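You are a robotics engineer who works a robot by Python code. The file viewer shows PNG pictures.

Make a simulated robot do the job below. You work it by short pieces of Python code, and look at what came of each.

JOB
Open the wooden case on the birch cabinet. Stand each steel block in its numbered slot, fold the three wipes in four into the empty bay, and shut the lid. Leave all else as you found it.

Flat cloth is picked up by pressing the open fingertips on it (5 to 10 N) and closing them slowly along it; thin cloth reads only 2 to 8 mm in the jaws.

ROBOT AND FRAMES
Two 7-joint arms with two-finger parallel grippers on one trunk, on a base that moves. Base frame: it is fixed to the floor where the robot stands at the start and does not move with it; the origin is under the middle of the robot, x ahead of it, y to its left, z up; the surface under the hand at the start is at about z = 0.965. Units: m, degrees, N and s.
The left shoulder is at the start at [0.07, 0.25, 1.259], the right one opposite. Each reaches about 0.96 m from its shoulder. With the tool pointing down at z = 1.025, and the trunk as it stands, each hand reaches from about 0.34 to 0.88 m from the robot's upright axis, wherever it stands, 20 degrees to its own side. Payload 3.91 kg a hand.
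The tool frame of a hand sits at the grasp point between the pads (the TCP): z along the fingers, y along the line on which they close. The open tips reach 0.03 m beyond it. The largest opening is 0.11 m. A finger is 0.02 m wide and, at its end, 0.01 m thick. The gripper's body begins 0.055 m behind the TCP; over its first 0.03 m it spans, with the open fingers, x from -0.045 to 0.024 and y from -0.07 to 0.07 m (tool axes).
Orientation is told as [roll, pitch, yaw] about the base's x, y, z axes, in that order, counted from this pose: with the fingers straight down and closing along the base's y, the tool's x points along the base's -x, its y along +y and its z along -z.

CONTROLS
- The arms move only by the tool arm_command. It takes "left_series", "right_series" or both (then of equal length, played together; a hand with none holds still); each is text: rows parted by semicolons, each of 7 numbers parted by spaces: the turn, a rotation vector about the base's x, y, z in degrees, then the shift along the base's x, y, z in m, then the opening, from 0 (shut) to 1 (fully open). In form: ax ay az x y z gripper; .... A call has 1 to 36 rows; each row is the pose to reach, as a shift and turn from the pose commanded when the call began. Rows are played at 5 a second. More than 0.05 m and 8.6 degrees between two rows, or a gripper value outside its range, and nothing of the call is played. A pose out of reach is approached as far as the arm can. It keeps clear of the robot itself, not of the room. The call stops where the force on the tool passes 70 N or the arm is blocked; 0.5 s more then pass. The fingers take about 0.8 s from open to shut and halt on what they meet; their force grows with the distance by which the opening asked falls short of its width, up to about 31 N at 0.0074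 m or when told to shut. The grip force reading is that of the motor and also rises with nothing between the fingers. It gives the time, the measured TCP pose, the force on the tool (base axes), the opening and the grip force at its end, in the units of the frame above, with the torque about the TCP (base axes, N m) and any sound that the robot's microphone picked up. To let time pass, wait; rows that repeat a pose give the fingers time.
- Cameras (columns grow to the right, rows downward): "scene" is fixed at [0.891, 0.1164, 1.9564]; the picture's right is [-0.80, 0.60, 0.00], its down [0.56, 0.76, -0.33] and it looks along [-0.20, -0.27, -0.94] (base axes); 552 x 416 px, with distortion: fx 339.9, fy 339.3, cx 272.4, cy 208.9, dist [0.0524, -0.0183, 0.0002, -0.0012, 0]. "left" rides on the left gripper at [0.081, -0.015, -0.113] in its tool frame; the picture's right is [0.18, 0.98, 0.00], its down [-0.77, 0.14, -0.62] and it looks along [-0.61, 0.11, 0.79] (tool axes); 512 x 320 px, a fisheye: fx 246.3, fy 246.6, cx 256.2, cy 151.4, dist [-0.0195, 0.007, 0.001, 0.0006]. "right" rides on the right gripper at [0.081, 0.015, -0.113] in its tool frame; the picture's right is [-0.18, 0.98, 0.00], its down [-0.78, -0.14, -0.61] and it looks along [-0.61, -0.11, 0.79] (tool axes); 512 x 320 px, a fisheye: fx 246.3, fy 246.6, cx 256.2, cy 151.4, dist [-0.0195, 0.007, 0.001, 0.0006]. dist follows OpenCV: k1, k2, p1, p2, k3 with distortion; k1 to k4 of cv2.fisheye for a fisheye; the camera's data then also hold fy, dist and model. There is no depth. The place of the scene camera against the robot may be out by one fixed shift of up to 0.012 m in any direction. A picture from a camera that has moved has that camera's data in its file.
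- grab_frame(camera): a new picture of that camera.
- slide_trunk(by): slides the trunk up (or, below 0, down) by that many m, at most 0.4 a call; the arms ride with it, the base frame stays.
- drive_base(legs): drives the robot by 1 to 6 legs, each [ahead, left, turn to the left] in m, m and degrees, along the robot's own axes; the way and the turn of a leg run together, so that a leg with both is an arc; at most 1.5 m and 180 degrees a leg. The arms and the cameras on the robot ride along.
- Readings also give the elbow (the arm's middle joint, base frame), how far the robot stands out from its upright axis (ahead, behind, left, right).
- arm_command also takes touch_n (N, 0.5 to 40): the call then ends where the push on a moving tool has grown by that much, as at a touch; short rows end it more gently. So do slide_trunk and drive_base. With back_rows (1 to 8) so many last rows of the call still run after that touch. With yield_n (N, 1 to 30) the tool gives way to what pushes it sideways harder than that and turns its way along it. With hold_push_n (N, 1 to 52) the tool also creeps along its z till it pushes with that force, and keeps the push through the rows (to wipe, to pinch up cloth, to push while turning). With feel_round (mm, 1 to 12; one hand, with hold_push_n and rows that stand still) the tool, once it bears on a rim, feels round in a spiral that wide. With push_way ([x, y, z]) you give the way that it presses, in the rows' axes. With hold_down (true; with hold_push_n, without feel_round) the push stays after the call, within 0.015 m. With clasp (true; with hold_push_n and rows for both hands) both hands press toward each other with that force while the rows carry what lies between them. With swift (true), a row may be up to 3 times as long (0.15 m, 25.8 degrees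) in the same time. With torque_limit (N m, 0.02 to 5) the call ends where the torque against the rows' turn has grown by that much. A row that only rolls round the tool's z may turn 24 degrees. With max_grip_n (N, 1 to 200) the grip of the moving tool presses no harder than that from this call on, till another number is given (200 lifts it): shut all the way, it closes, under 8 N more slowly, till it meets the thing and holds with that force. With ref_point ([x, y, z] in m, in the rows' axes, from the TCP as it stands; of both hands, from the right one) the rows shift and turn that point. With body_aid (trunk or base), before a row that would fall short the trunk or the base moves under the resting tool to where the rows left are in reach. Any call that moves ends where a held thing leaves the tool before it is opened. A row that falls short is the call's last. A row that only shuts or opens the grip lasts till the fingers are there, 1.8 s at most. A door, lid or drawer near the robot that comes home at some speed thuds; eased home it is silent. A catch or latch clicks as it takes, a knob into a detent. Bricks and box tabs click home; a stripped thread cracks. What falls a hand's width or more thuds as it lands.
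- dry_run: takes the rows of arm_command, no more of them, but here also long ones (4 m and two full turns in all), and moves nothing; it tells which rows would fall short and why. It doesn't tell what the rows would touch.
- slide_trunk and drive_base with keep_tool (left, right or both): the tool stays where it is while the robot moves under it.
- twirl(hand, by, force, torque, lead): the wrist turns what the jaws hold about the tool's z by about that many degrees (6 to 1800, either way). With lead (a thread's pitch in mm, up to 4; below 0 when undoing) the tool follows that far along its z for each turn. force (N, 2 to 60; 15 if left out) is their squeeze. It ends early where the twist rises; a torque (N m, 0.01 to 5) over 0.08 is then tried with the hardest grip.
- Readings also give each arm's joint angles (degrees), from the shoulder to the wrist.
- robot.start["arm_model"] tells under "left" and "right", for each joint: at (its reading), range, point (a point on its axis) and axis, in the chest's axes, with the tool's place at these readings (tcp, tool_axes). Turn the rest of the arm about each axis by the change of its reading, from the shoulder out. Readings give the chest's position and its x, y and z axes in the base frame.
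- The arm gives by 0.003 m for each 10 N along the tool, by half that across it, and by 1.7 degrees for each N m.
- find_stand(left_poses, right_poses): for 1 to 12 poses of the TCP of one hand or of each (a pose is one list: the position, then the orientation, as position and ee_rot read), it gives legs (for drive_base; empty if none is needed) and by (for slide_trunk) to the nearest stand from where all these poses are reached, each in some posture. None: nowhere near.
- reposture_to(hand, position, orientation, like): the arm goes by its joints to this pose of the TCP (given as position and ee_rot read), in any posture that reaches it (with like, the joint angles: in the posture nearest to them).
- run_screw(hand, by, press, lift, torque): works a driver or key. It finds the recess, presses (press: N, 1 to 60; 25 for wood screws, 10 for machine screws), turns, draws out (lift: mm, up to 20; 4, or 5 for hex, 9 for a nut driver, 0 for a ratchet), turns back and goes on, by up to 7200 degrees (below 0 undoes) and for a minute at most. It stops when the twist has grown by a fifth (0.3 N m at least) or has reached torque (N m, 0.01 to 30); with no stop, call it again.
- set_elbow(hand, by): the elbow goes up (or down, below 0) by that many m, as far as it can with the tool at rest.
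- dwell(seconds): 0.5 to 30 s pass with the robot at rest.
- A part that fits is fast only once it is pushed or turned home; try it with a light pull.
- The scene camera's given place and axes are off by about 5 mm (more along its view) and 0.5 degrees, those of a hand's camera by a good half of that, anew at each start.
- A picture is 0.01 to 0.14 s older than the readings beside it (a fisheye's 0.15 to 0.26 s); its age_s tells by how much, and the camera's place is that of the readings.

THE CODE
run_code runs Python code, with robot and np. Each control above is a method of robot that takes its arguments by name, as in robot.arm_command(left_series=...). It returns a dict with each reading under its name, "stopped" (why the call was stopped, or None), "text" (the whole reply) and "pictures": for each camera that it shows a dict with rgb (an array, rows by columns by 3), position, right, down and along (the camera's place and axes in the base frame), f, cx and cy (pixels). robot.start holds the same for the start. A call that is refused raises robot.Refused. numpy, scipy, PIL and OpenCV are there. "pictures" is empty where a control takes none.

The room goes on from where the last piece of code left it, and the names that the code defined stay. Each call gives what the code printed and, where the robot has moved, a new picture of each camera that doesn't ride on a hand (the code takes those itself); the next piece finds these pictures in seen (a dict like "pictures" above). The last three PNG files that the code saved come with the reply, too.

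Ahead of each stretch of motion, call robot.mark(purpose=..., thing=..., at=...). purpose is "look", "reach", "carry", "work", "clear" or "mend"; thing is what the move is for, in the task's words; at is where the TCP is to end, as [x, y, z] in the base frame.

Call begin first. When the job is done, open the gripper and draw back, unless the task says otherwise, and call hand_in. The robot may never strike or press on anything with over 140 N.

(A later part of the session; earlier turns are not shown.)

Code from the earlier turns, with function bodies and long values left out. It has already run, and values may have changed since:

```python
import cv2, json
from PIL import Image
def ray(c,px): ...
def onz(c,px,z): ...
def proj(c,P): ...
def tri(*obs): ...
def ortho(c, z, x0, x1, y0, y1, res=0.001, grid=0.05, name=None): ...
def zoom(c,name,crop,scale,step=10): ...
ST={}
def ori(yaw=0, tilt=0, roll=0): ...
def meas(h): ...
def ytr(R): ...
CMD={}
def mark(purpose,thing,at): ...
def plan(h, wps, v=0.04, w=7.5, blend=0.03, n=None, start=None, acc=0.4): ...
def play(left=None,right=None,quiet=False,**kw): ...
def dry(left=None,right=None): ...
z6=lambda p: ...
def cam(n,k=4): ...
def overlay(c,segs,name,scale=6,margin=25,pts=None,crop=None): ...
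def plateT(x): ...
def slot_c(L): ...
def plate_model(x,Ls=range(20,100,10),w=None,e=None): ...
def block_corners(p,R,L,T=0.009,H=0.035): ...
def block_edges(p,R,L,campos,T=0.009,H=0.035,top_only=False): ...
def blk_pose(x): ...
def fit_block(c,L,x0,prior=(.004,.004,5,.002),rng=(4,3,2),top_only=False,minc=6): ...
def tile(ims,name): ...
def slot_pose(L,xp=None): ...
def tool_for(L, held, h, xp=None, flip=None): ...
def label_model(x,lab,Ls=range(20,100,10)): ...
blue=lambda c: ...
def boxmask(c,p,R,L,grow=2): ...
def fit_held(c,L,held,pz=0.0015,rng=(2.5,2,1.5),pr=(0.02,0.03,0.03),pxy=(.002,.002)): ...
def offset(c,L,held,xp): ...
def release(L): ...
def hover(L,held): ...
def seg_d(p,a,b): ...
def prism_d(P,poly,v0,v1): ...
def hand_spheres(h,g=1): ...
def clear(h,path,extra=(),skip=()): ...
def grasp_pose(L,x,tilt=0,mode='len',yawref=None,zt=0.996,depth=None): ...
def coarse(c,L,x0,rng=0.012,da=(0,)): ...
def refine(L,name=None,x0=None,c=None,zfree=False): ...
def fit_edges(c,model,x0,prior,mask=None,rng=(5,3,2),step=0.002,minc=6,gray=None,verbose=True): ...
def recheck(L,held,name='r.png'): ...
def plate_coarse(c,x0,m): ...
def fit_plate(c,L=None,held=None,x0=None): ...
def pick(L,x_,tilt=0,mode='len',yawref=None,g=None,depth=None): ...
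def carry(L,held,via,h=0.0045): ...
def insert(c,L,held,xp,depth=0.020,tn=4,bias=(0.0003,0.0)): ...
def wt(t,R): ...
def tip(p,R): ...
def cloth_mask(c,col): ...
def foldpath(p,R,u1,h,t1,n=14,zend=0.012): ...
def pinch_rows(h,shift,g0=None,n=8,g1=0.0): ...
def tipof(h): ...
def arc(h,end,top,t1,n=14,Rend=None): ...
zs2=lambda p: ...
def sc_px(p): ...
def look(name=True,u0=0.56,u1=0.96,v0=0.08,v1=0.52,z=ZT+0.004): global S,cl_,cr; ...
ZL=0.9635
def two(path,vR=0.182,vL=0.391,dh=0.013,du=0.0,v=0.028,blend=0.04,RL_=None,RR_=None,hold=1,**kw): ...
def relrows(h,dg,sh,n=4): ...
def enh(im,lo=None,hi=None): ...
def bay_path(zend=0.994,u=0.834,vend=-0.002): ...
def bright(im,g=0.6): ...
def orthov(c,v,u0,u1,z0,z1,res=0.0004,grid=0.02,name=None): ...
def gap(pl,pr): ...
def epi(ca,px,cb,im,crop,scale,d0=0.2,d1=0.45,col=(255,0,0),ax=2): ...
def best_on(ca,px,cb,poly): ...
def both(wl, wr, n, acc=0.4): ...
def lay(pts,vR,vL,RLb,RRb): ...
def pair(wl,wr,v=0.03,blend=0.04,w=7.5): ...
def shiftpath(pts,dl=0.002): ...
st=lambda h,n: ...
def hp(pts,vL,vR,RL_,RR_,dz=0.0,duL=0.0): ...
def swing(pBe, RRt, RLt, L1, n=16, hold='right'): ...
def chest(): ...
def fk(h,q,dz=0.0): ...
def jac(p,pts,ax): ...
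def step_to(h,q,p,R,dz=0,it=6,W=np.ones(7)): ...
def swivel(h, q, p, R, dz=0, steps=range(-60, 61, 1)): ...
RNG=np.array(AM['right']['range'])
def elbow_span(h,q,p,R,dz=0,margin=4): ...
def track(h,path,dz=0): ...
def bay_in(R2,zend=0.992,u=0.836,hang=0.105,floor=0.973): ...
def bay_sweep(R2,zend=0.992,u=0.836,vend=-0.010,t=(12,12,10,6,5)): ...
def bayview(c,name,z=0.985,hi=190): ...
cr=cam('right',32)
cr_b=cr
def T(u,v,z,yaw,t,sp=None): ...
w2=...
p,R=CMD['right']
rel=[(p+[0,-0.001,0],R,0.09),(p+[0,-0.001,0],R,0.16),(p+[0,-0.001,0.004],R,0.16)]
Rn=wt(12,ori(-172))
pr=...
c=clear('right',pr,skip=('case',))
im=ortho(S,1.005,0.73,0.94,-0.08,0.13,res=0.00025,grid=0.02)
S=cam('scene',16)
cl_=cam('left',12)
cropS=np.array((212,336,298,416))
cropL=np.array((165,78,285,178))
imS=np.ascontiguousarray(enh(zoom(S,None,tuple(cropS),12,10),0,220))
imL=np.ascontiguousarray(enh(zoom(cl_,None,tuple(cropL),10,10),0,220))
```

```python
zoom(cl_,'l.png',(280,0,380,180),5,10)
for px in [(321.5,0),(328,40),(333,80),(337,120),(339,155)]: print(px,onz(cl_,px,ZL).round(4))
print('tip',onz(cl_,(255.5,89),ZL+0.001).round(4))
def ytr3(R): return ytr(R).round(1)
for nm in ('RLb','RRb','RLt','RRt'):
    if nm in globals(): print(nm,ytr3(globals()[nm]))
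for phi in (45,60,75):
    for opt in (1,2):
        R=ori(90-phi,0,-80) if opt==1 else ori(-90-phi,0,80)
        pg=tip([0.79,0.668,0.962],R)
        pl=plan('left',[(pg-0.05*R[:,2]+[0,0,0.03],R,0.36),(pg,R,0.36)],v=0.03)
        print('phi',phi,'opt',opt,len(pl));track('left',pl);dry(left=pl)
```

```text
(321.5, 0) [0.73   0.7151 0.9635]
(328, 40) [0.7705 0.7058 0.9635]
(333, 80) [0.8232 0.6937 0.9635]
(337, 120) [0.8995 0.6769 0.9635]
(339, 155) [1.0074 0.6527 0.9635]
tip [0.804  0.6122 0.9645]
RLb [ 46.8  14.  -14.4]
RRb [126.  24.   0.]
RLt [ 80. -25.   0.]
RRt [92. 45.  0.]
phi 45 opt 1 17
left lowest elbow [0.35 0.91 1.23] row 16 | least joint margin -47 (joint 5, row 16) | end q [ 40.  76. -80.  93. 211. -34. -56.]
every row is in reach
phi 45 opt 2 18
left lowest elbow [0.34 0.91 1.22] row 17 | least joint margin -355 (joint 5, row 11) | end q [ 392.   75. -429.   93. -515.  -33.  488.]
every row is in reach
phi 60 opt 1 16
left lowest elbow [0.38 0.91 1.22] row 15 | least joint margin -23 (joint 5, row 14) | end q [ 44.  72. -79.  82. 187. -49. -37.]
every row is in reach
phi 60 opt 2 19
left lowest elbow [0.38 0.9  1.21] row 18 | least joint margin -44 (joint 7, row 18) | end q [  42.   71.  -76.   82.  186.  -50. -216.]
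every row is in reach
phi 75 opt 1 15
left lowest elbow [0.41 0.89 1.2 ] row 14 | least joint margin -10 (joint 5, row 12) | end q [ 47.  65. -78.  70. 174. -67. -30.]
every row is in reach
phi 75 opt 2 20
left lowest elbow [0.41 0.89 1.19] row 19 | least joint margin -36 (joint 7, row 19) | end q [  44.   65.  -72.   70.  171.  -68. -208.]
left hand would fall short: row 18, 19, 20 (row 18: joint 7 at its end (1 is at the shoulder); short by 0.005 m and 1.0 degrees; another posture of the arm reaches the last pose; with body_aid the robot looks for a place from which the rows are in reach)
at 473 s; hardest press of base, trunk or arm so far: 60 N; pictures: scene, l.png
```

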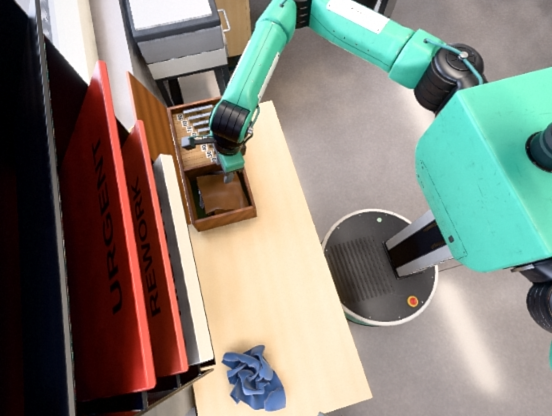

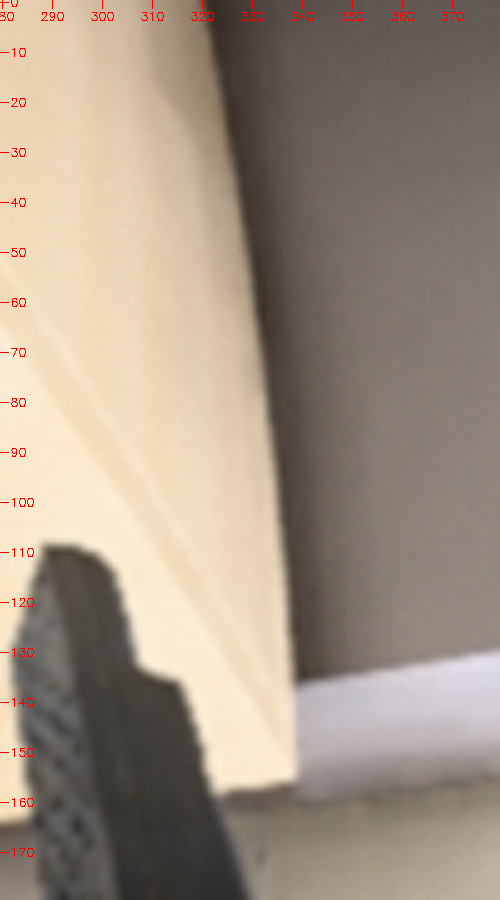

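```python
for px in [(280,72),(310,114),(337,151),(240,17)]: print(px,onz(cl_,px,ZL).round(4))
print(RNG)
```

```text
(280, 72) [0.7918 0.6481 0.9635]
(310, 114) [0.8741 0.6487 0.9635]
(337, 151) [0.9908 0.6534 0.9635]
(240, 17) [0.7174 0.65   0.9635]
[[ -66.  170.]
 [ -23.  147.]
 [-147.  147.]
 [   2.  144.]
 [-164.  164.]
 [-115.  115.]
 [-172.  172.]]
at 473 s; hardest press of base, trunk or arm so far: 60 N; pictures: none, as the robot has not moved
```

```python
q0=np.array(ST['left_joint angles'],float)
def postures(h,path,k=8):
    q=np.array(ST[h+'_joint angles'],float)
    for p,R,_ in path: q=step_to(h,q,p,R,it=3)
    out=swivel(h,q,p,R,0)
    out=sorted(out,key=lambda a:-a[0][2])
    res=[]
    for e,qq in out:
        m=np.minimum(qq-RNG[:,0],RNG[:,1]-qq).min();res.append((m,e,qq))
    ok=[r_ for r_ in res if r_[0]>0]
    for m,e,qq in ok[::max(1,len(ok)//k)]: print('   margin %.0f'%m,e.round(2),qq.round(0))
for phi,pitch in ((45,10),(60,10),(60,20),(75,15)):
    R=ori(90-phi,0,-90+pitch);pg=tip([0.79,0.668,0.962],R)
    pl=plan('left',[(pg-0.05*R[:,2]+[0,0,0.03],R,0.36),(pg,R,0.36)],v=0.03)
    print(phi,pitch);postures('left',pl,5)
```

```text
45 10
   margin 1 [0.3  0.89 1.13] [  1.  63. -24.  92. 163. -32. -20.]
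   margin 11 [0.29 0.87 1.11] [ -2.  60. -17.  92. 153. -33. -13.]
   margin 21 [0.28 0.86 1.09] [ -4.  55. -11.  92. 143. -36.  -6.]
   margin 32 [0.27 0.84 1.06] [ -5.  50.  -5.  92. 132. -40.   1.]
   margin 41 [0.27 0.81 1.03] [ -5.  44.   2.  92. 123. -45.   7.]
   margin 51 [0.27 0.78 1.  ] [ -5.  38.   8.  92. 113. -51.  11.]
60 10
   margin 0 [0.34 0.89 1.15] [ 18.  65. -41.  81. 164. -50. -21.]
   margin 12 [0.33 0.87 1.12] [ 11.  60. -27.  81. 152. -53. -14.]
   margin 26 [0.32 0.85 1.08] [  6.  53. -14.  81. 138. -58.  -6.]
   margin 39 [0.32 0.81 1.03] [  4.  44.  -2.  81. 125. -65.   1.]
   margin 41 [0.32 0.76 0.99] [  5.  35.  10.  81. 112. -74.   7.]
   margin 31 [0.34 0.71 0.96] [  8.  25.  21.  81.  99. -84.  10.]
60 20
   margin 1 [0.36 0.91 1.21] [ 34.  72. -61.  86. 163. -43. -17.]
   margin 14 [0.34 0.9  1.17] [ 20.  68. -41.  86. 150. -45.  -8.]
   margin 29 [0.33 0.88 1.12] [ 10.  61. -22.  86. 135. -51.   1.]
   margin 47 [0.32 0.83 1.06] [  5.  50.  -5.  86. 117. -61.  10.]
   margin 40 [0.33 0.77 1.  ] [  6.  36.  10.  86. 101. -75.  15.]
75 15
   margin 0 [0.4  0.89 1.19] [ 43.  65. -68.  72. 164. -65. -23.]
   margin 14 [0.39 0.87 1.14] [ 29.  61. -45.  72. 150. -68. -14.]
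   margin 31 [0.37 0.85 1.09] [ 19.  53. -22.  72. 133. -75.  -6.]
   margin 30 [0.37 0.8  1.03] [ 15.  41.  -2.  72. 115. -85.   2.]
   margin 16 [0.4  0.73 0.99] [ 17.  28.  16.  72.  97. -99.   5.]
at 473 s; hardest press of base, trunk or arm so far: 60 N; pictures: none, as the robot has not moved
```

```python
RP=ori(-48,4)
pp=tip([0.8295,0.584,ZL+0.032],RP)
pl=plan('left',[(pp+[-0.02,0.02,0.02],ori(-46,10),0.22),(pp,RP,0.2,0.015)],v=0.025)
RRr=ori(-88,-80)
pr=plan('right',[(tip([0.76,0.05,1.13],ori(-140,-15)),ori(-140,-15),0.36),(tip([0.72,0.19,1.15],RRr),RRr,0.36)],v=0.03)
N=max(len(pl),len(pr))
pl=plan('left',[(pp+[-0.02,0.02,0.02],ori(-46,10),0.22),(pp,RP,0.2,0.015)],v=0.025,n=min(N,12))
pl+=[pl[-1]]*(N-len(pl))
track('left',pl);track('right',pr);clear('left',pl);clear('right',pr);gap(pl,pr)
dry(left=pl,right=pr)
```

```text
left lowest elbow [0.53 0.83 1.25] row 12 | least joint margin 28 (joint 4, row 0) | end q [ 75.  52. -84.  94.  81. -81.  -5.]
right lowest elbow [ 0.46 -0.29  1.18] row 16 | least joint margin 25 (joint 4, row 8) | end q [ 53.  56. -63. 110. -37.  45. -76.]
left 17 rows; clearance {}
right 17 rows; clearance {'case': (0.058, 16, (-0.045, 0, -0.11))}
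hand gap (np.float64(0.324), 16, (-0.022, -0.075, -0.125), (0, 0, 0.02)) tips [0.649, 0.631, 0.613, 0.596, 0.579, 0.561, 0.545, 0.529, 0.514, 0.5, 0.487, 0.476, 0.466, 0.457, 0.448, 0.44, 0.437]
every row is in reach
at 473 s; hardest press of base, trunk or arm so far: 60 N; pictures: scene
```

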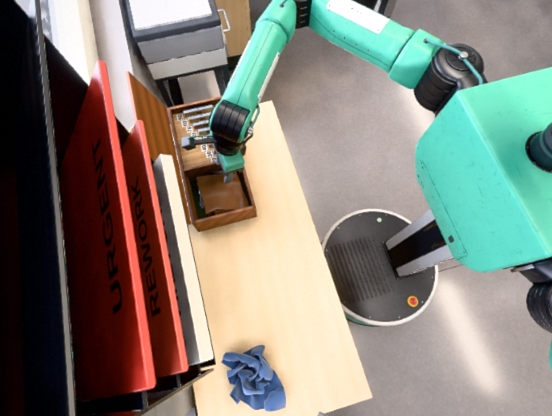

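```python
mark('reach','blue wipe: free corner',pl[-1][0])
play(left=pl,right=pr)
look(True,0.72,0.96,0.43,0.67)
zoom(cl_,'l.png',(140,10,380,190),6,20)
im=ortho(cl_,0.978,0.77,0.89,0.53,0.66,res=0.00015,grid=0.01,name='o.png')
zoom(cr,'r.png',(150,0,400,130),5,20);
```

```text
left p [0.8287 0.586  1.0224] ytr [-47.8   3.8  -0.2] F [-0.2  0.3 -0.4] T [-0.04 -0.03 -0.01] open 0.0223 gf 0.0 q [74.6, 51.4, -83.5, 93.8, 80.5, -81.1, -5.4] elb [0.53 0.83 1.25]
right p [0.7219 0.1596 1.1509] ytr [-88.8 -80.2  -0.7] F [ 0.  -0.3 -0.2] T [ 0.   -0.01 -0.03] open 0.0391 gf 0.0 q [51.8, 55.9, -62.0, 110.1, -37.2, 45.0, -76.6] elb [ 0.46 -0.29  1.18]
  t 478.0 stopped None ["left joints allow a turn about the tool's z of: [160.0, -180.0]", "right joints allow a turn about the tool's z of: [310.0, -110.0]", 'hardest press of base, trunk or arm so far: 60 N', 'stops so far: 2']
at 478 s; hardest press of base, trunk or arm so far: 60 N; pictures: scene, l.png, o.png, r.png
```

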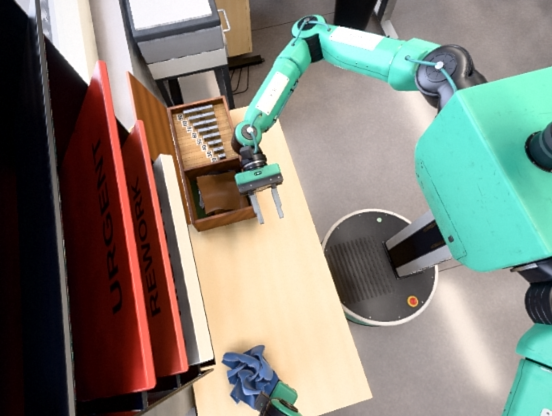

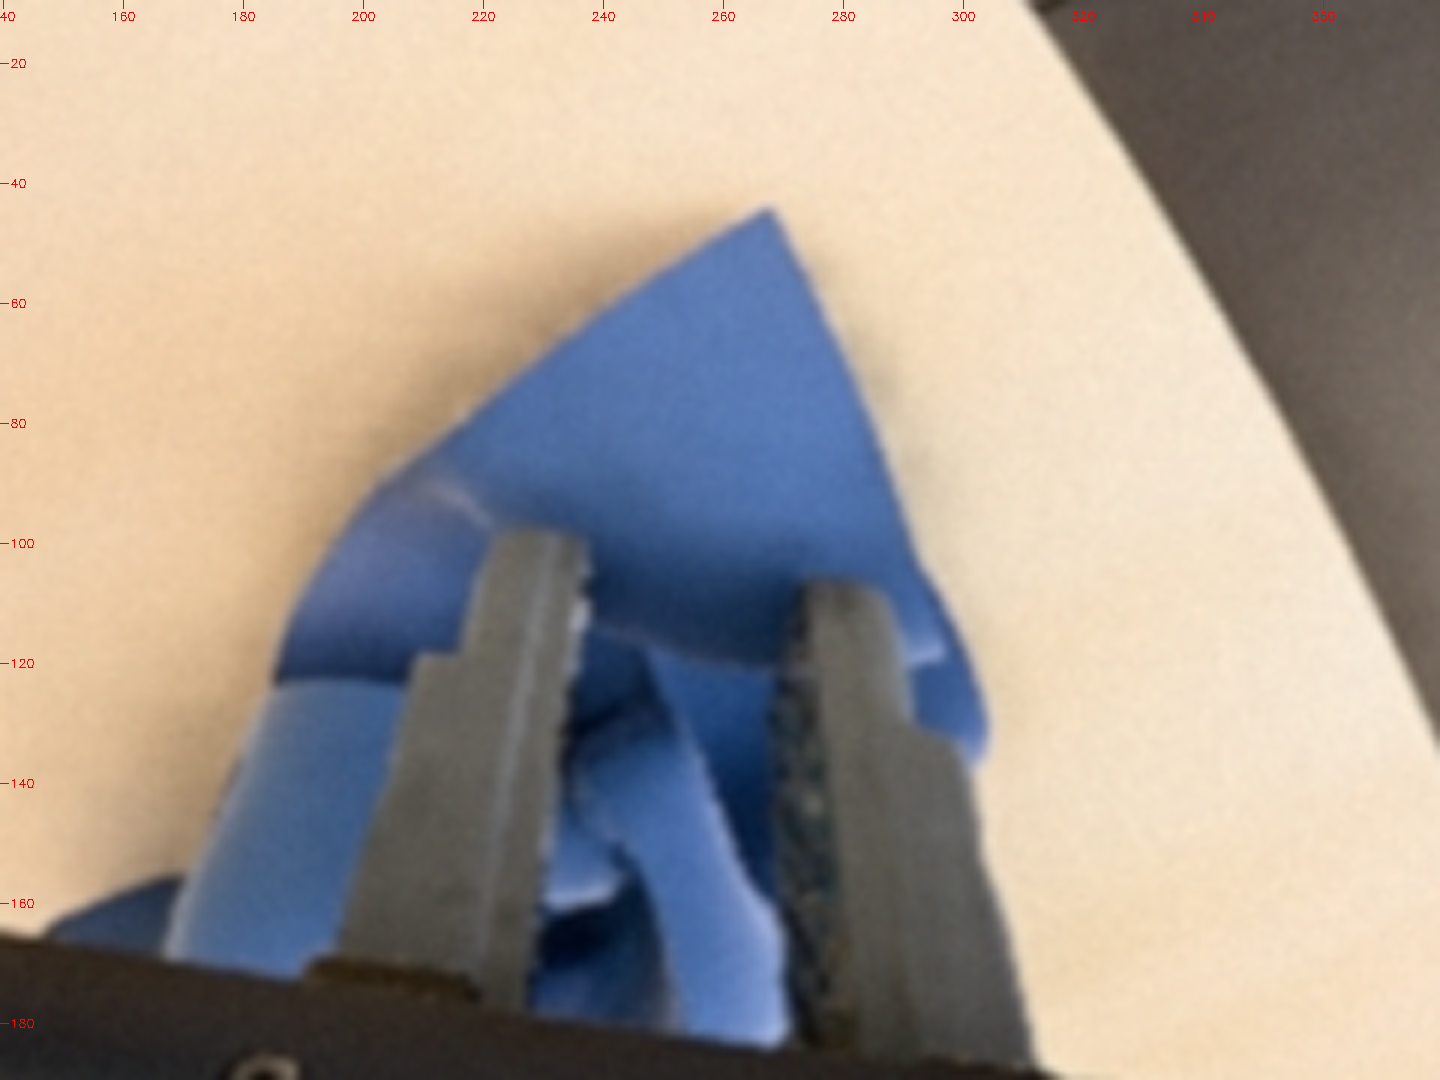

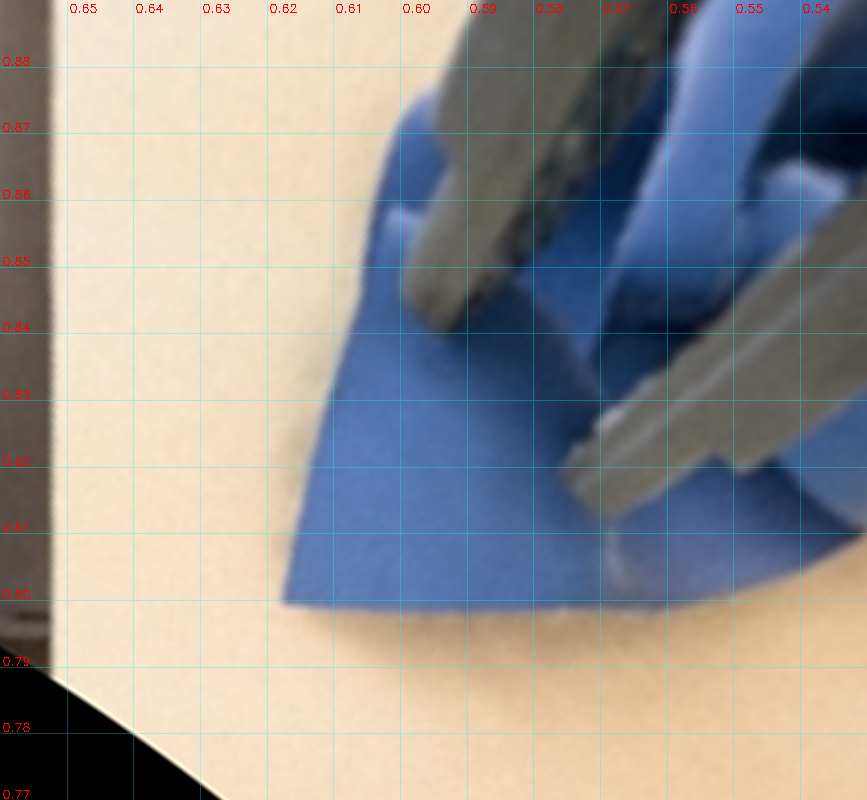

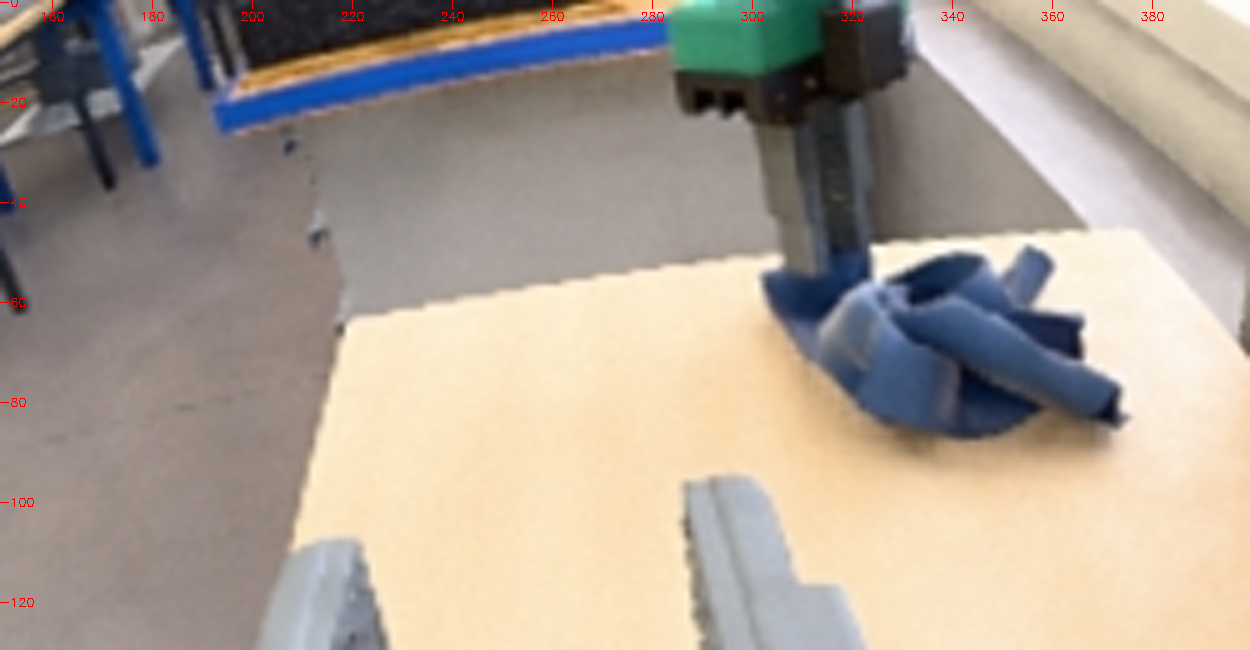

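```python
print('cart',onz(cr,(195,25),0.1).round(2),onz(cr,(280,10),0.1).round(2),'edge',onz(cl_,(330,28),ZL).round(4),onz(cl_,(372,110),ZL).round(4))
p0=tip([0.8275,0.585,ZL+0.0065],RP)
pl=plan('left',[(p0,RP,0.2)],v=0.009)
mark('work','blue wipe: slide its corner over the edge',tip([0.815,0.642,ZL],RP))
play(left=pl,quiet=True)
play(left=st('left',3),hold_push_n=4)
c1=cam('left',2)
p,R=CMD['left'];z=tipof('left')[2]
RE=ori(-68,4)
pl=plan('left',[(tip([0.815,0.641,z],RE),RE,0.2)],v=0.009,w=4)
play(left=pl,hold_push_n=4)
look(True,0.72,0.96,0.43,0.67)
zoom(c1,'a.png',(140,10,380,190),4,20)
zoom(cl_,'l.png',(140,10,380,190),6,20)
zoom(cr,'r.png',(250,0,400,100),8,20);
```

```text
cart [-0.57  4.31  0.1 ] [0.94 4.22 0.1 ] edge [0.8175 0.6577 0.9635] [0.8979 0.6558 0.9635]
left p [0.8261 0.5865 0.9964] ytr [-47.7   3.8  -0.1] F [-0.2  1.3  3.8] T [ 0.02 -0.   -0.01] open 0.0223 gf 0.0 q [73.2, 51.2, -85.4, 93.0, 79.4, -78.2, -5.4] elb [0.53 0.83 1.24]
  t 480.5 stopped None ["left joints allow a turn about the tool's z of: [160.0, -180.0]", 'hardest press of base, trunk or arm so far: 60 N', 'stops so far: 2']
left p [0.8153 0.6422 0.9964] ytr [-68.2   4.2   0. ] F [ 0.7 -0.9  4.9] T [-0.08  0.04  0.01] open 0.0223 gf 0.1 q [72.4, 57.0, -84.7, 92.5, 82.2, -77.4, -32.6] elb [0.5  0.85 1.25]
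  t 482.5 stopped None ["left joints allow a turn about the tool's z of: [140.0, -200.0]", 'hardest press of base, trunk or arm so far: 60 N', 'stops so far: 2']
at 483 s; hardest press of base, trunk or arm so far: 60 N; pictures: scene, a.png, l.png, r.png
```

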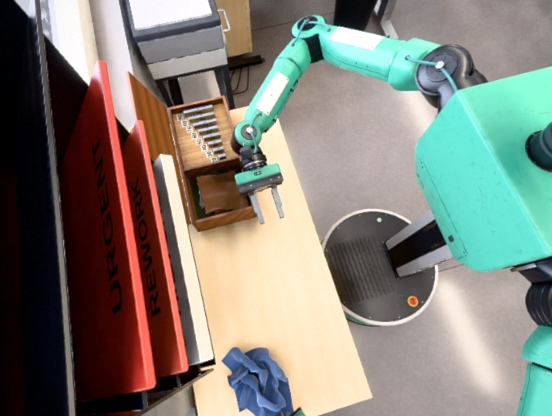

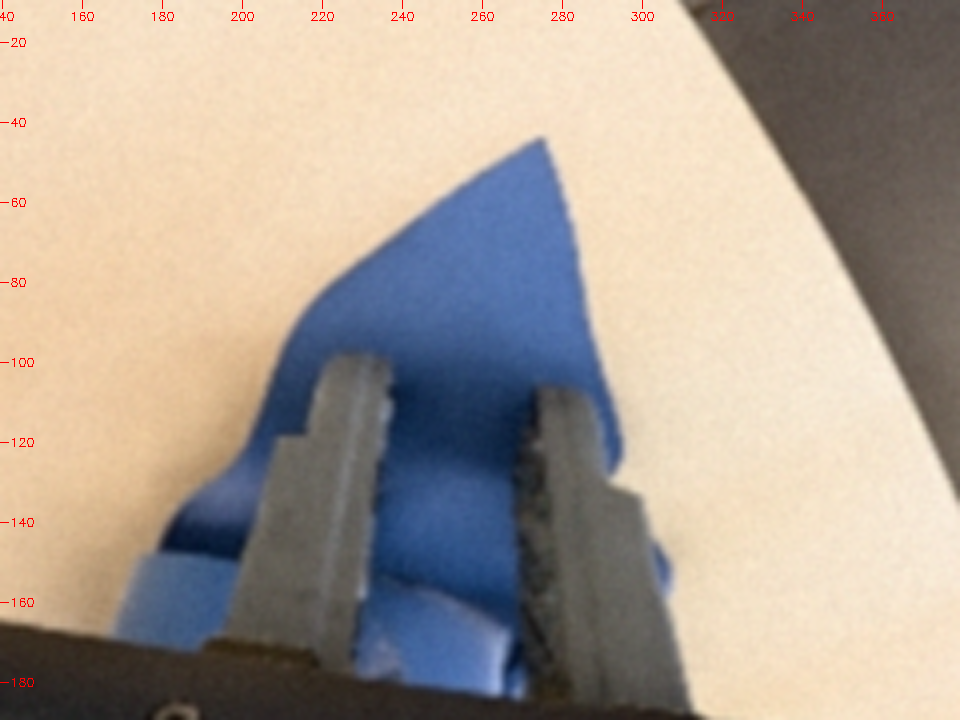

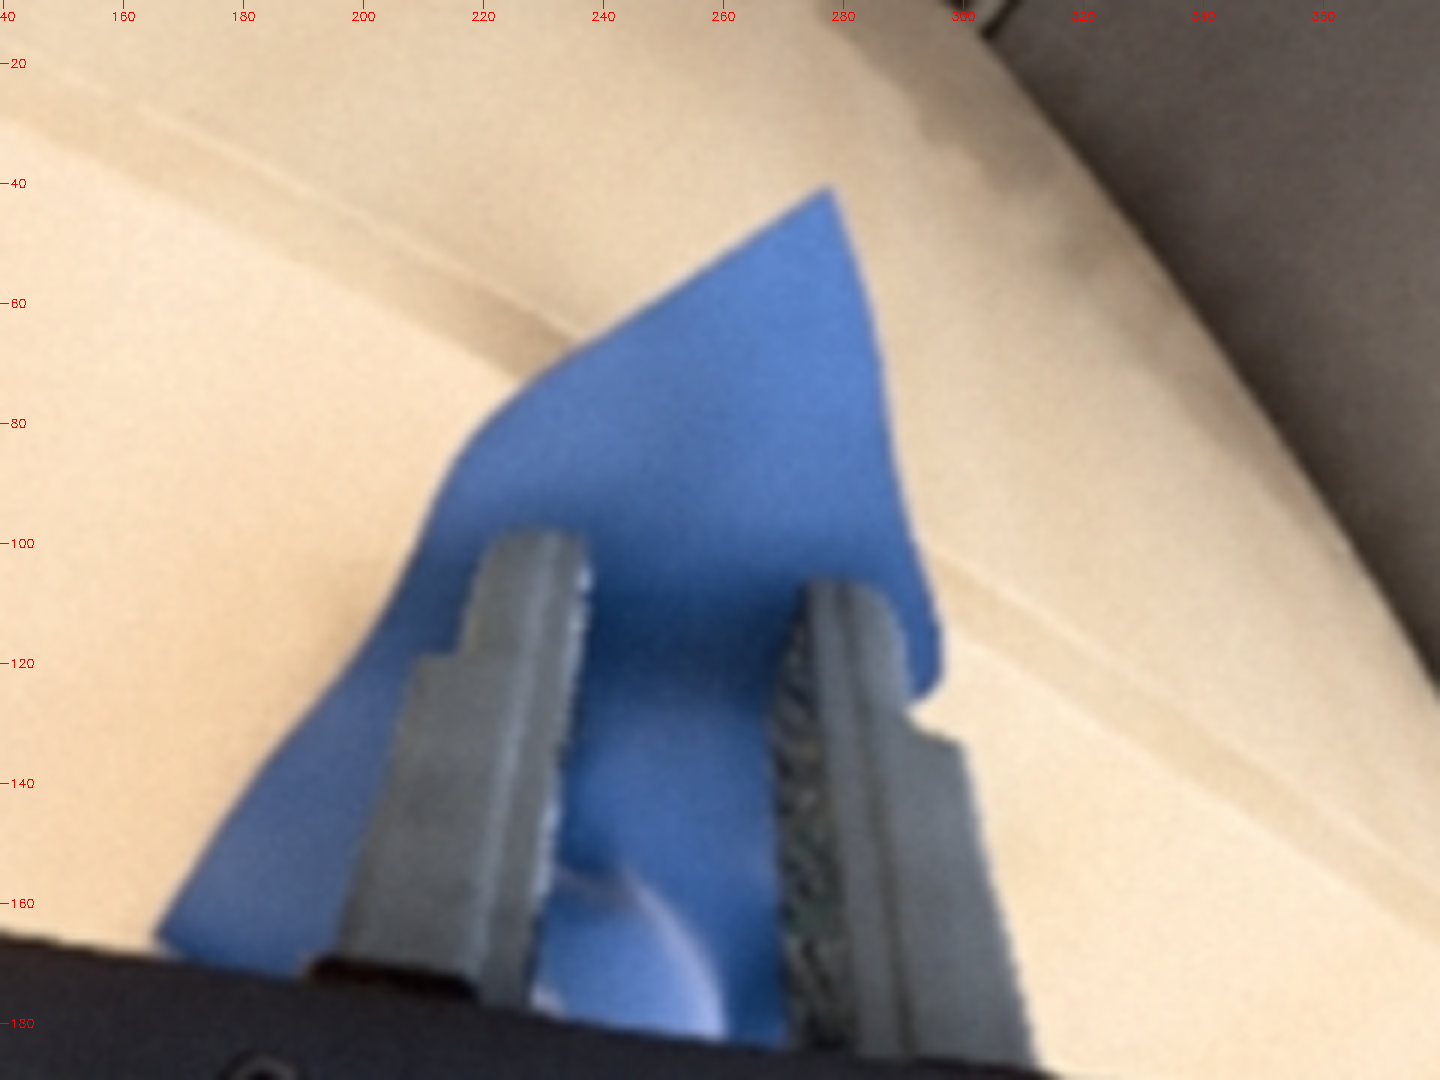

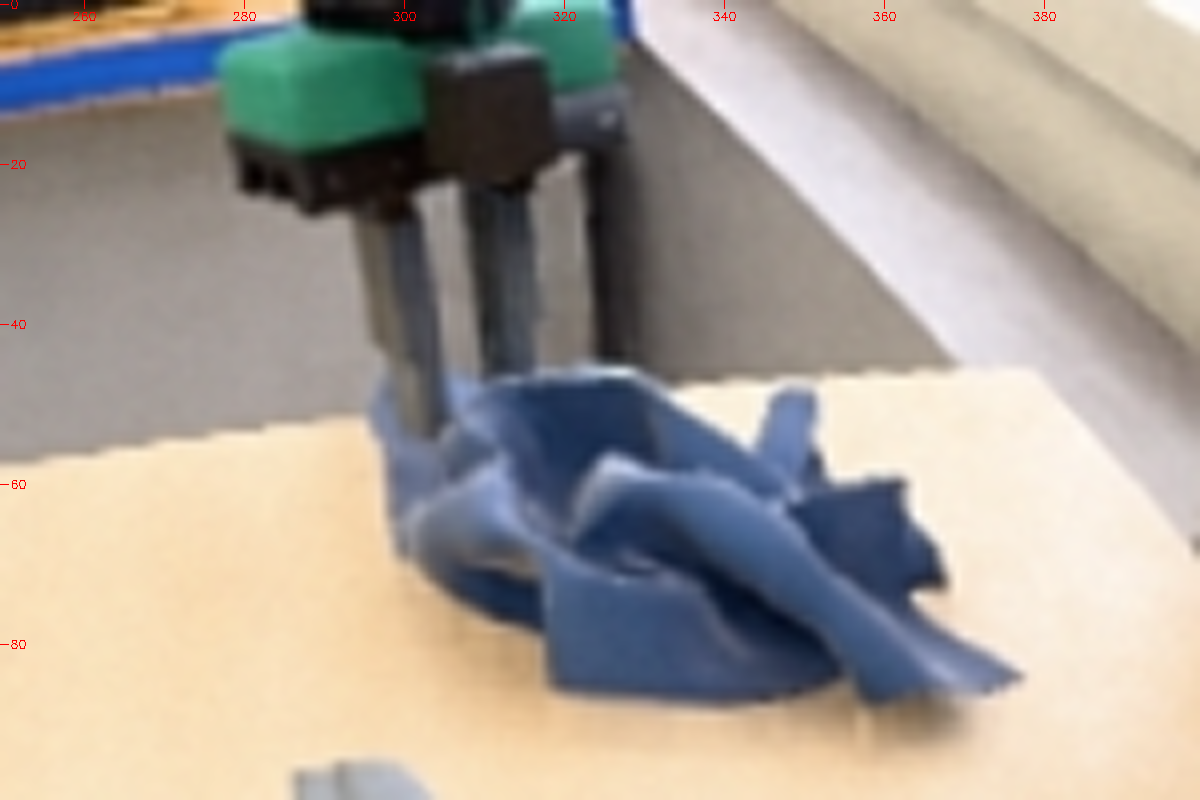

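```python
cA=cl_
C=onz(cl_,(277.5,41),0.961);a=onz(cl_,(289,90),0.968);b=onz(cl_,(228,73),0.968)
d=(a-C)/np.linalg.norm(a-C)+(b-C)/np.linalg.norm(b-C);print(C,a,b,np.degrees(np.arctan2(d[1],d[0])))
print('edge',onz(cl_,(170,42),ZL).round(4),onz(cl_,(340,139),ZL).round(4))
p,R=CMD['left']
RG=ori(90-70,0,-82)
Rm=ori(-20,2,-45)
pre=tip(C-0.045*RG[:,2]+[0,0,0.002],RG)
pl=plan('left',[(p+[0,0.002,0.025],R,0.2,0.015),(tip([0.795,0.715,1.012],Rm),Rm,0.32),(pre,RG,0.36)],v=0.025,blend=0.02)
track('left',pl);clear('left',pl)
print([(q[0]+0.03*q[1][:,2]).round(3) for q in pl])
dry(left=pl)
```

```text
[0.801  0.6889 0.961 ] [0.8233 0.6681 0.968 ] [0.7859 0.6581 0.968 ] -79.66354679916502
edge [0.7453 0.6573 0.9635] [0.882  0.6554 0.9635]
left lowest elbow [0.39 0.89 1.19] row 18 | least joint margin -9 (joint 5, row 18) | end q [ 38.  67. -65.  65. 173. -72. -28.]
left 19 rows; clearance {}
[array([0.816, 0.641, 0.972]), array([0.816, 0.644, 0.986]), array([0.814, 0.65 , 0.991]), array([0.811, 0.656, 0.994]), array([0.808, 0.665, 0.996]), array([0.805, 0.673, 0.998]), array([0.802, 0.681, 1.001]), array([0.8  , 0.69 , 1.003]), array([0.798, 0.698, 1.006]), array([0.796, 0.706, 1.008]), array([0.794, 0.712, 1.007]), array([0.793, 0.715, 1.005]), array([0.792, 0.717, 1.   ]), array([0.791, 0.719, 0.994]), array([0.789, 0.721, 0.988]), array([0.788, 0.723, 0.983]), array([0.787, 0.726, 0.977]), array([0.786, 0.729, 0.972]), array([0.786, 0.731, 0.969])]
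every row is in reach
at 483 s; hardest press of base, trunk or arm so far: 60 N; pictures: scene
```

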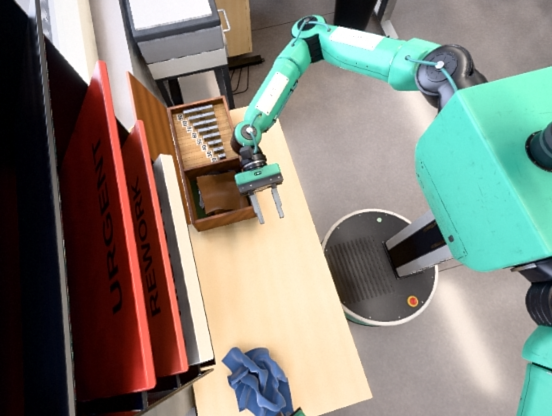

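```python
mark('reach','blue wipe: overhanging corner',pl[-1][0])
play(left=pl)
look(True,0.72,0.96,0.43,0.67)
zoom(cl_,'l.png',(140,10,380,210),5.5,20)
zoom(cr,'r.png',(250,0,400,100),8,20);
```

```text
left p [0.7751 0.7597 0.9705] ytr [ 19.9  -0.1 -81.9] F [ 0.1  0.1 -0.1] T [ 0.05 -0.02  0.04] open 0.0384 gf 0.1 q [29.1, 64.2, -49.7, 64.1, 164.7, -73.7, -23.9] elb [0.38 0.88 1.16]
  t 486.8 stopped None ["left joints allow a turn about the tool's z of: [160.0, -190.0]", 'hardest press of base, trunk or arm so far: 60 N', 'stops so far: 2']
at 487 s; hardest press of base, trunk or arm so far: 60 N; pictures: scene, s.png, l.png, r.png
```

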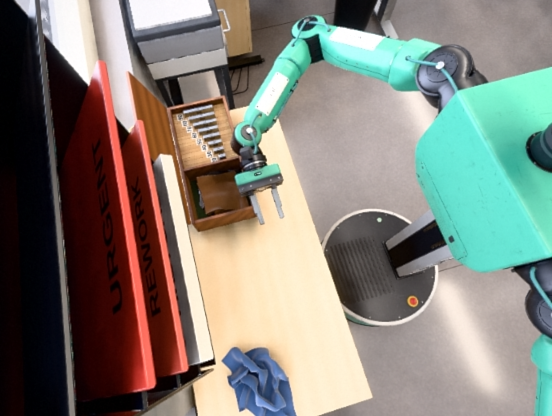

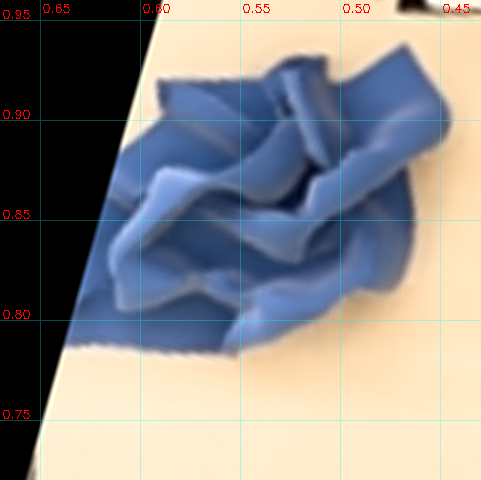

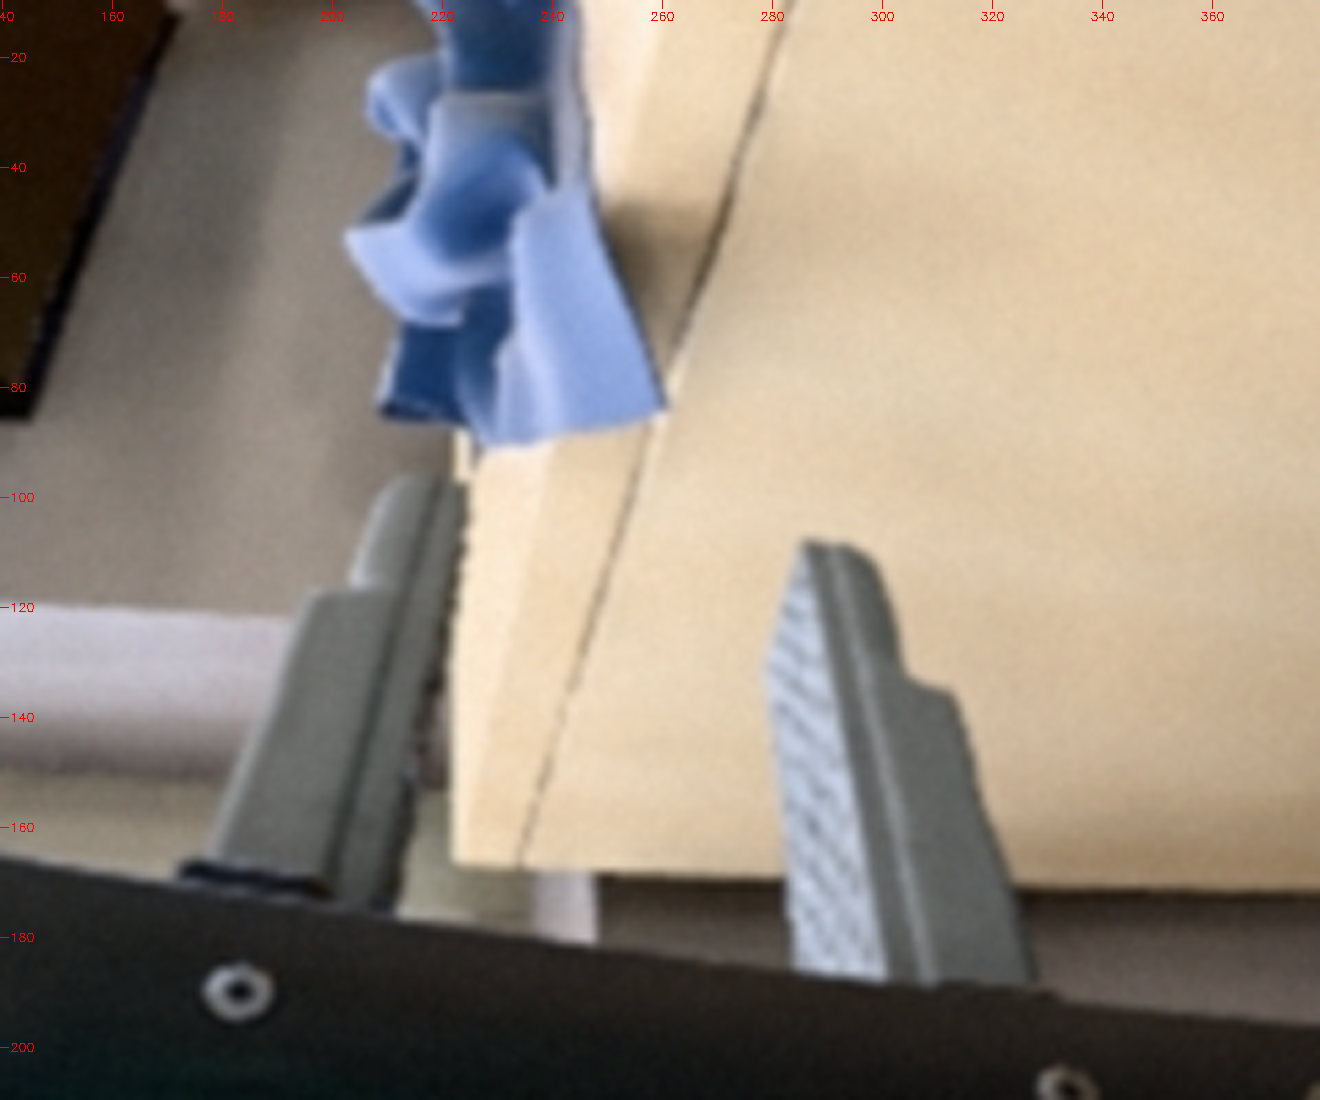

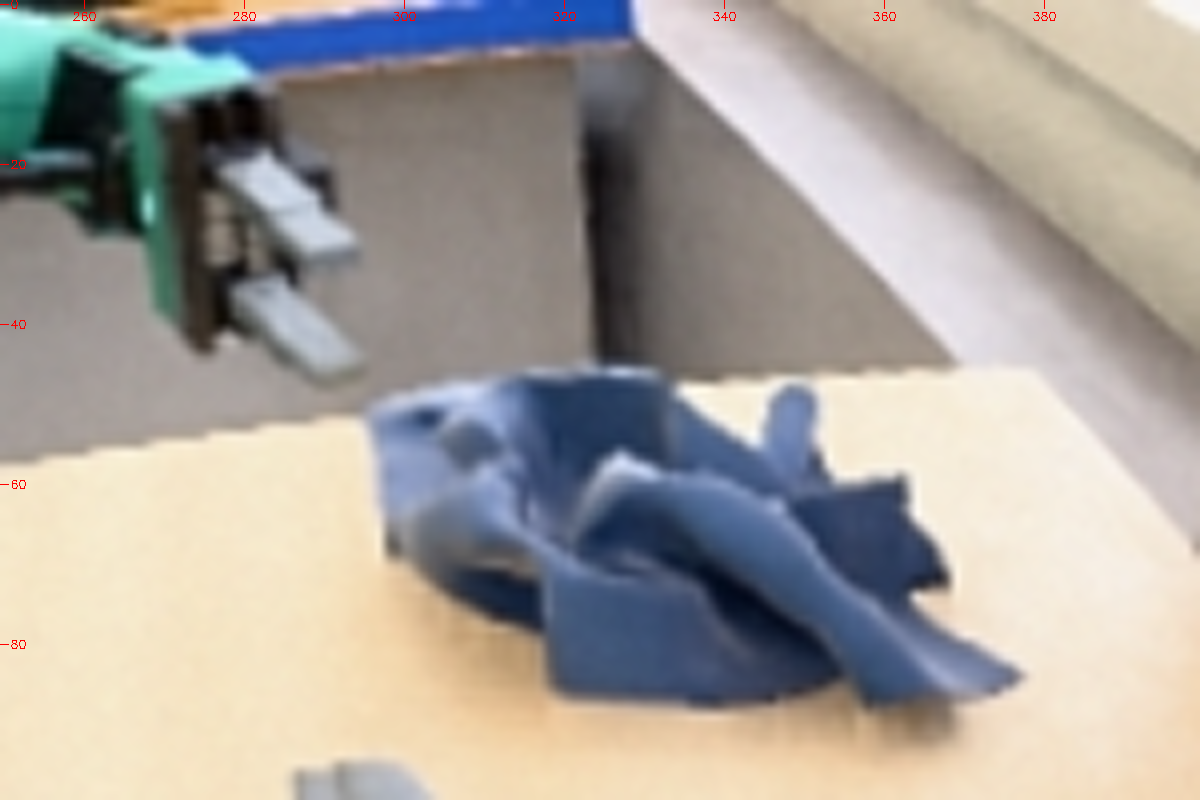

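```python
cB=cl_
P,res=tri((cA,(277.5,41)),(cB,(260.5,84)));print(P,res)
d=ray(cB,(260.5,84));o=np.array(cB['position'])
for v in (0.675,0.68,0.685,0.69): print((o+d*(v-o[1])/d[1]).round(4))
for px in [(249,48),(238,91),(232,120),(255,20)]:
    d=ray(cB,px);print(px,(o+d*(0.656-o[1])/d[1]).round(4))
print(tipof('left'))
```

```text
[0.801  0.6862 0.9542] [0.002, 0.002]
[0.8086 0.675  0.9513]
[0.804  0.68   0.9527]
[0.7994 0.685  0.9542]
[0.7948 0.69   0.9556]
(249, 48) [0.7841 0.656  0.9657]
(238, 91) [0.839  0.656  0.9664]
(232, 120) [0.8877 0.656  0.9659]
(255, 20) [0.7551 0.656  0.9666]
[0.7858 0.7308 0.9693]
at 487 s; hardest press of base, trunk or arm so far: 60 N; pictures: none, as the robot has not moved
```

```python
RG=ori(20,0,-89)
g=np.array([0.8085,0.6645,0.9635])
pl=plan('left',[(tip(g-0.035*RG[:,2],RG),RG,0.36),(tip(g,RG),RG,0.36,0.011)],v=0.016,blend=0.01)
clear('left',pl);dry(left=pl)
mark('reach','blue wipe: overhanging corner',pl[-1][0])
play(left=pl)
c1=cam('left',3);zoom(c1,'a.png',(170,40,340,190),6,20);
```

```text
left 7 rows; clearance {}
every row is in reach
left p [0.7979 0.6935 0.9597] ytr [ 19.8  -0.  -89. ] F [0.1 0.1 0.1] T [ 0.07 -0.02  0.05] open 0.0384 gf 0.1 q [20.8, 51.9, -30.2, 65.3, 153.0, -73.3, -18.0] elb [0.38 0.84 1.09]
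  t 488.4 stopped None ["left joints allow a turn about the tool's z of: [170.0, -190.0]", 'hardest press of base, trunk or arm so far: 60 N', 'stops so far: 2']
at 488 s; hardest press of base, trunk or arm so far: 60 N; pictures: scene, a.png
```

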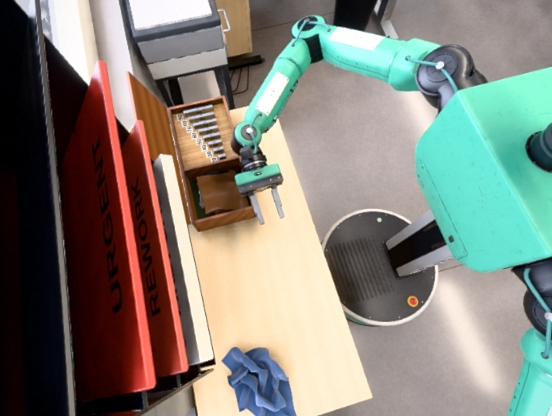

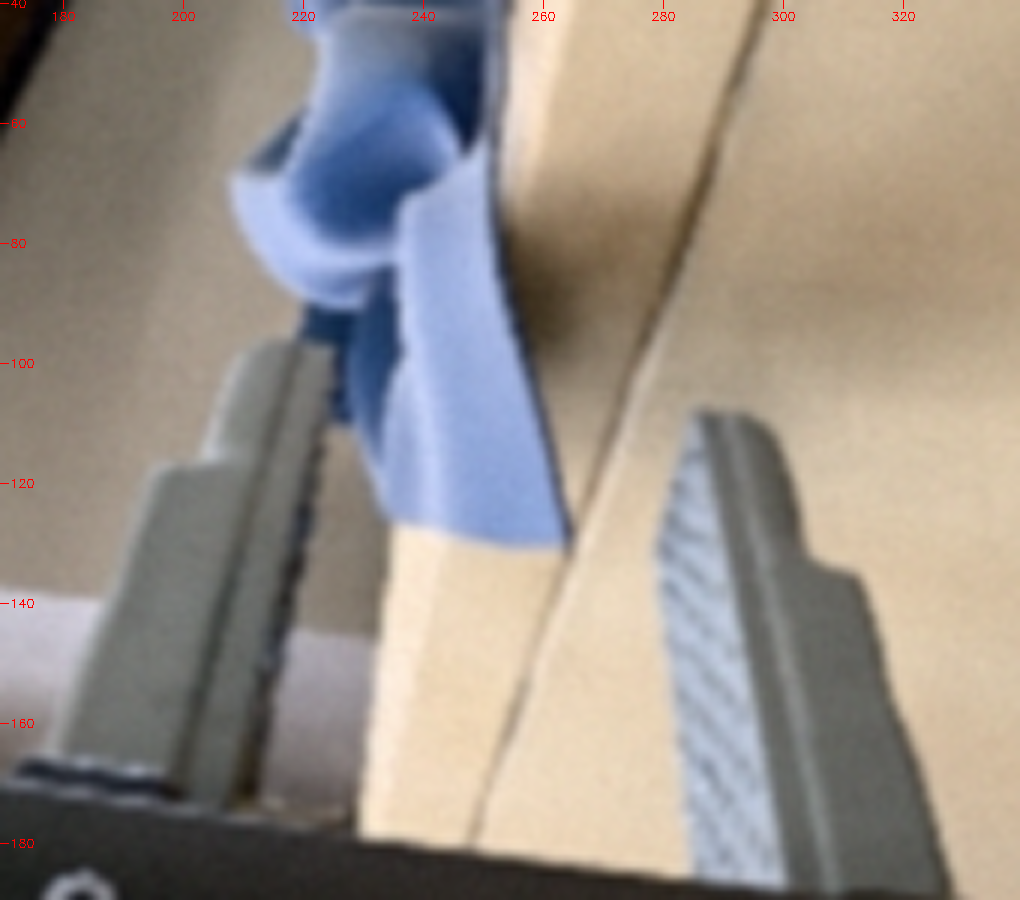

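```python
P,res=tri((cA,(277.5,41)),(cB,(260.5,84)),(c1,(264.5,130.5)));p,R=meas('left');print(P,res,'tool',(R.T@(P-p)).round(4))
P2,res=tri((cB,(260.5,84)),(c1,(264.5,130.5)));print(P2,res,'tool',(R.T@(P2-p)).round(4))
loc=R.T@(P-p)
assert 0.0<loc[2]<0.016 and abs(loc[0])<0.009
mark('reach','blue wipe: overhanging corner',CMD['left'][0]+[0,0,0.008])
play(left=pinch_rows('left',[0,0,0.008],n=5)+pinch_rows('left',[0,0,0.008],n=5)[-1:])
c2=cam('left',3);zoom(c2,'a.png',(170,40,340,190),6,20);
```

```text
[0.8008 0.685  0.9533] [0.003, 0.0012, 0.002] tool [0.0002 0.0062 0.0091]
[0.805  0.6791 0.9521] [0.0004, 0.0004] tool [-0.0017  0.0073  0.0161]
left p [0.7973 0.6934 0.9686] ytr [ 19.9  -0.3 -89.1] F [0.  0.  0.1] T [ 0.07 -0.03  0.07] open 0.0019 gf 31.5 q [17.5, 48.6, -20.2, 66.8, 145.0, -75.2, -12.6] elb [0.37 0.83 1.07]
  t 489.9 stopped None ["left joints allow a turn about the tool's z of: [170.0, -190.0]", 'hardest press of base, trunk or arm so far: 60 N', 'stops so far: 2']
at 490 s; hardest press of base, trunk or arm so far: 60 N; pictures: scene, a.png
```

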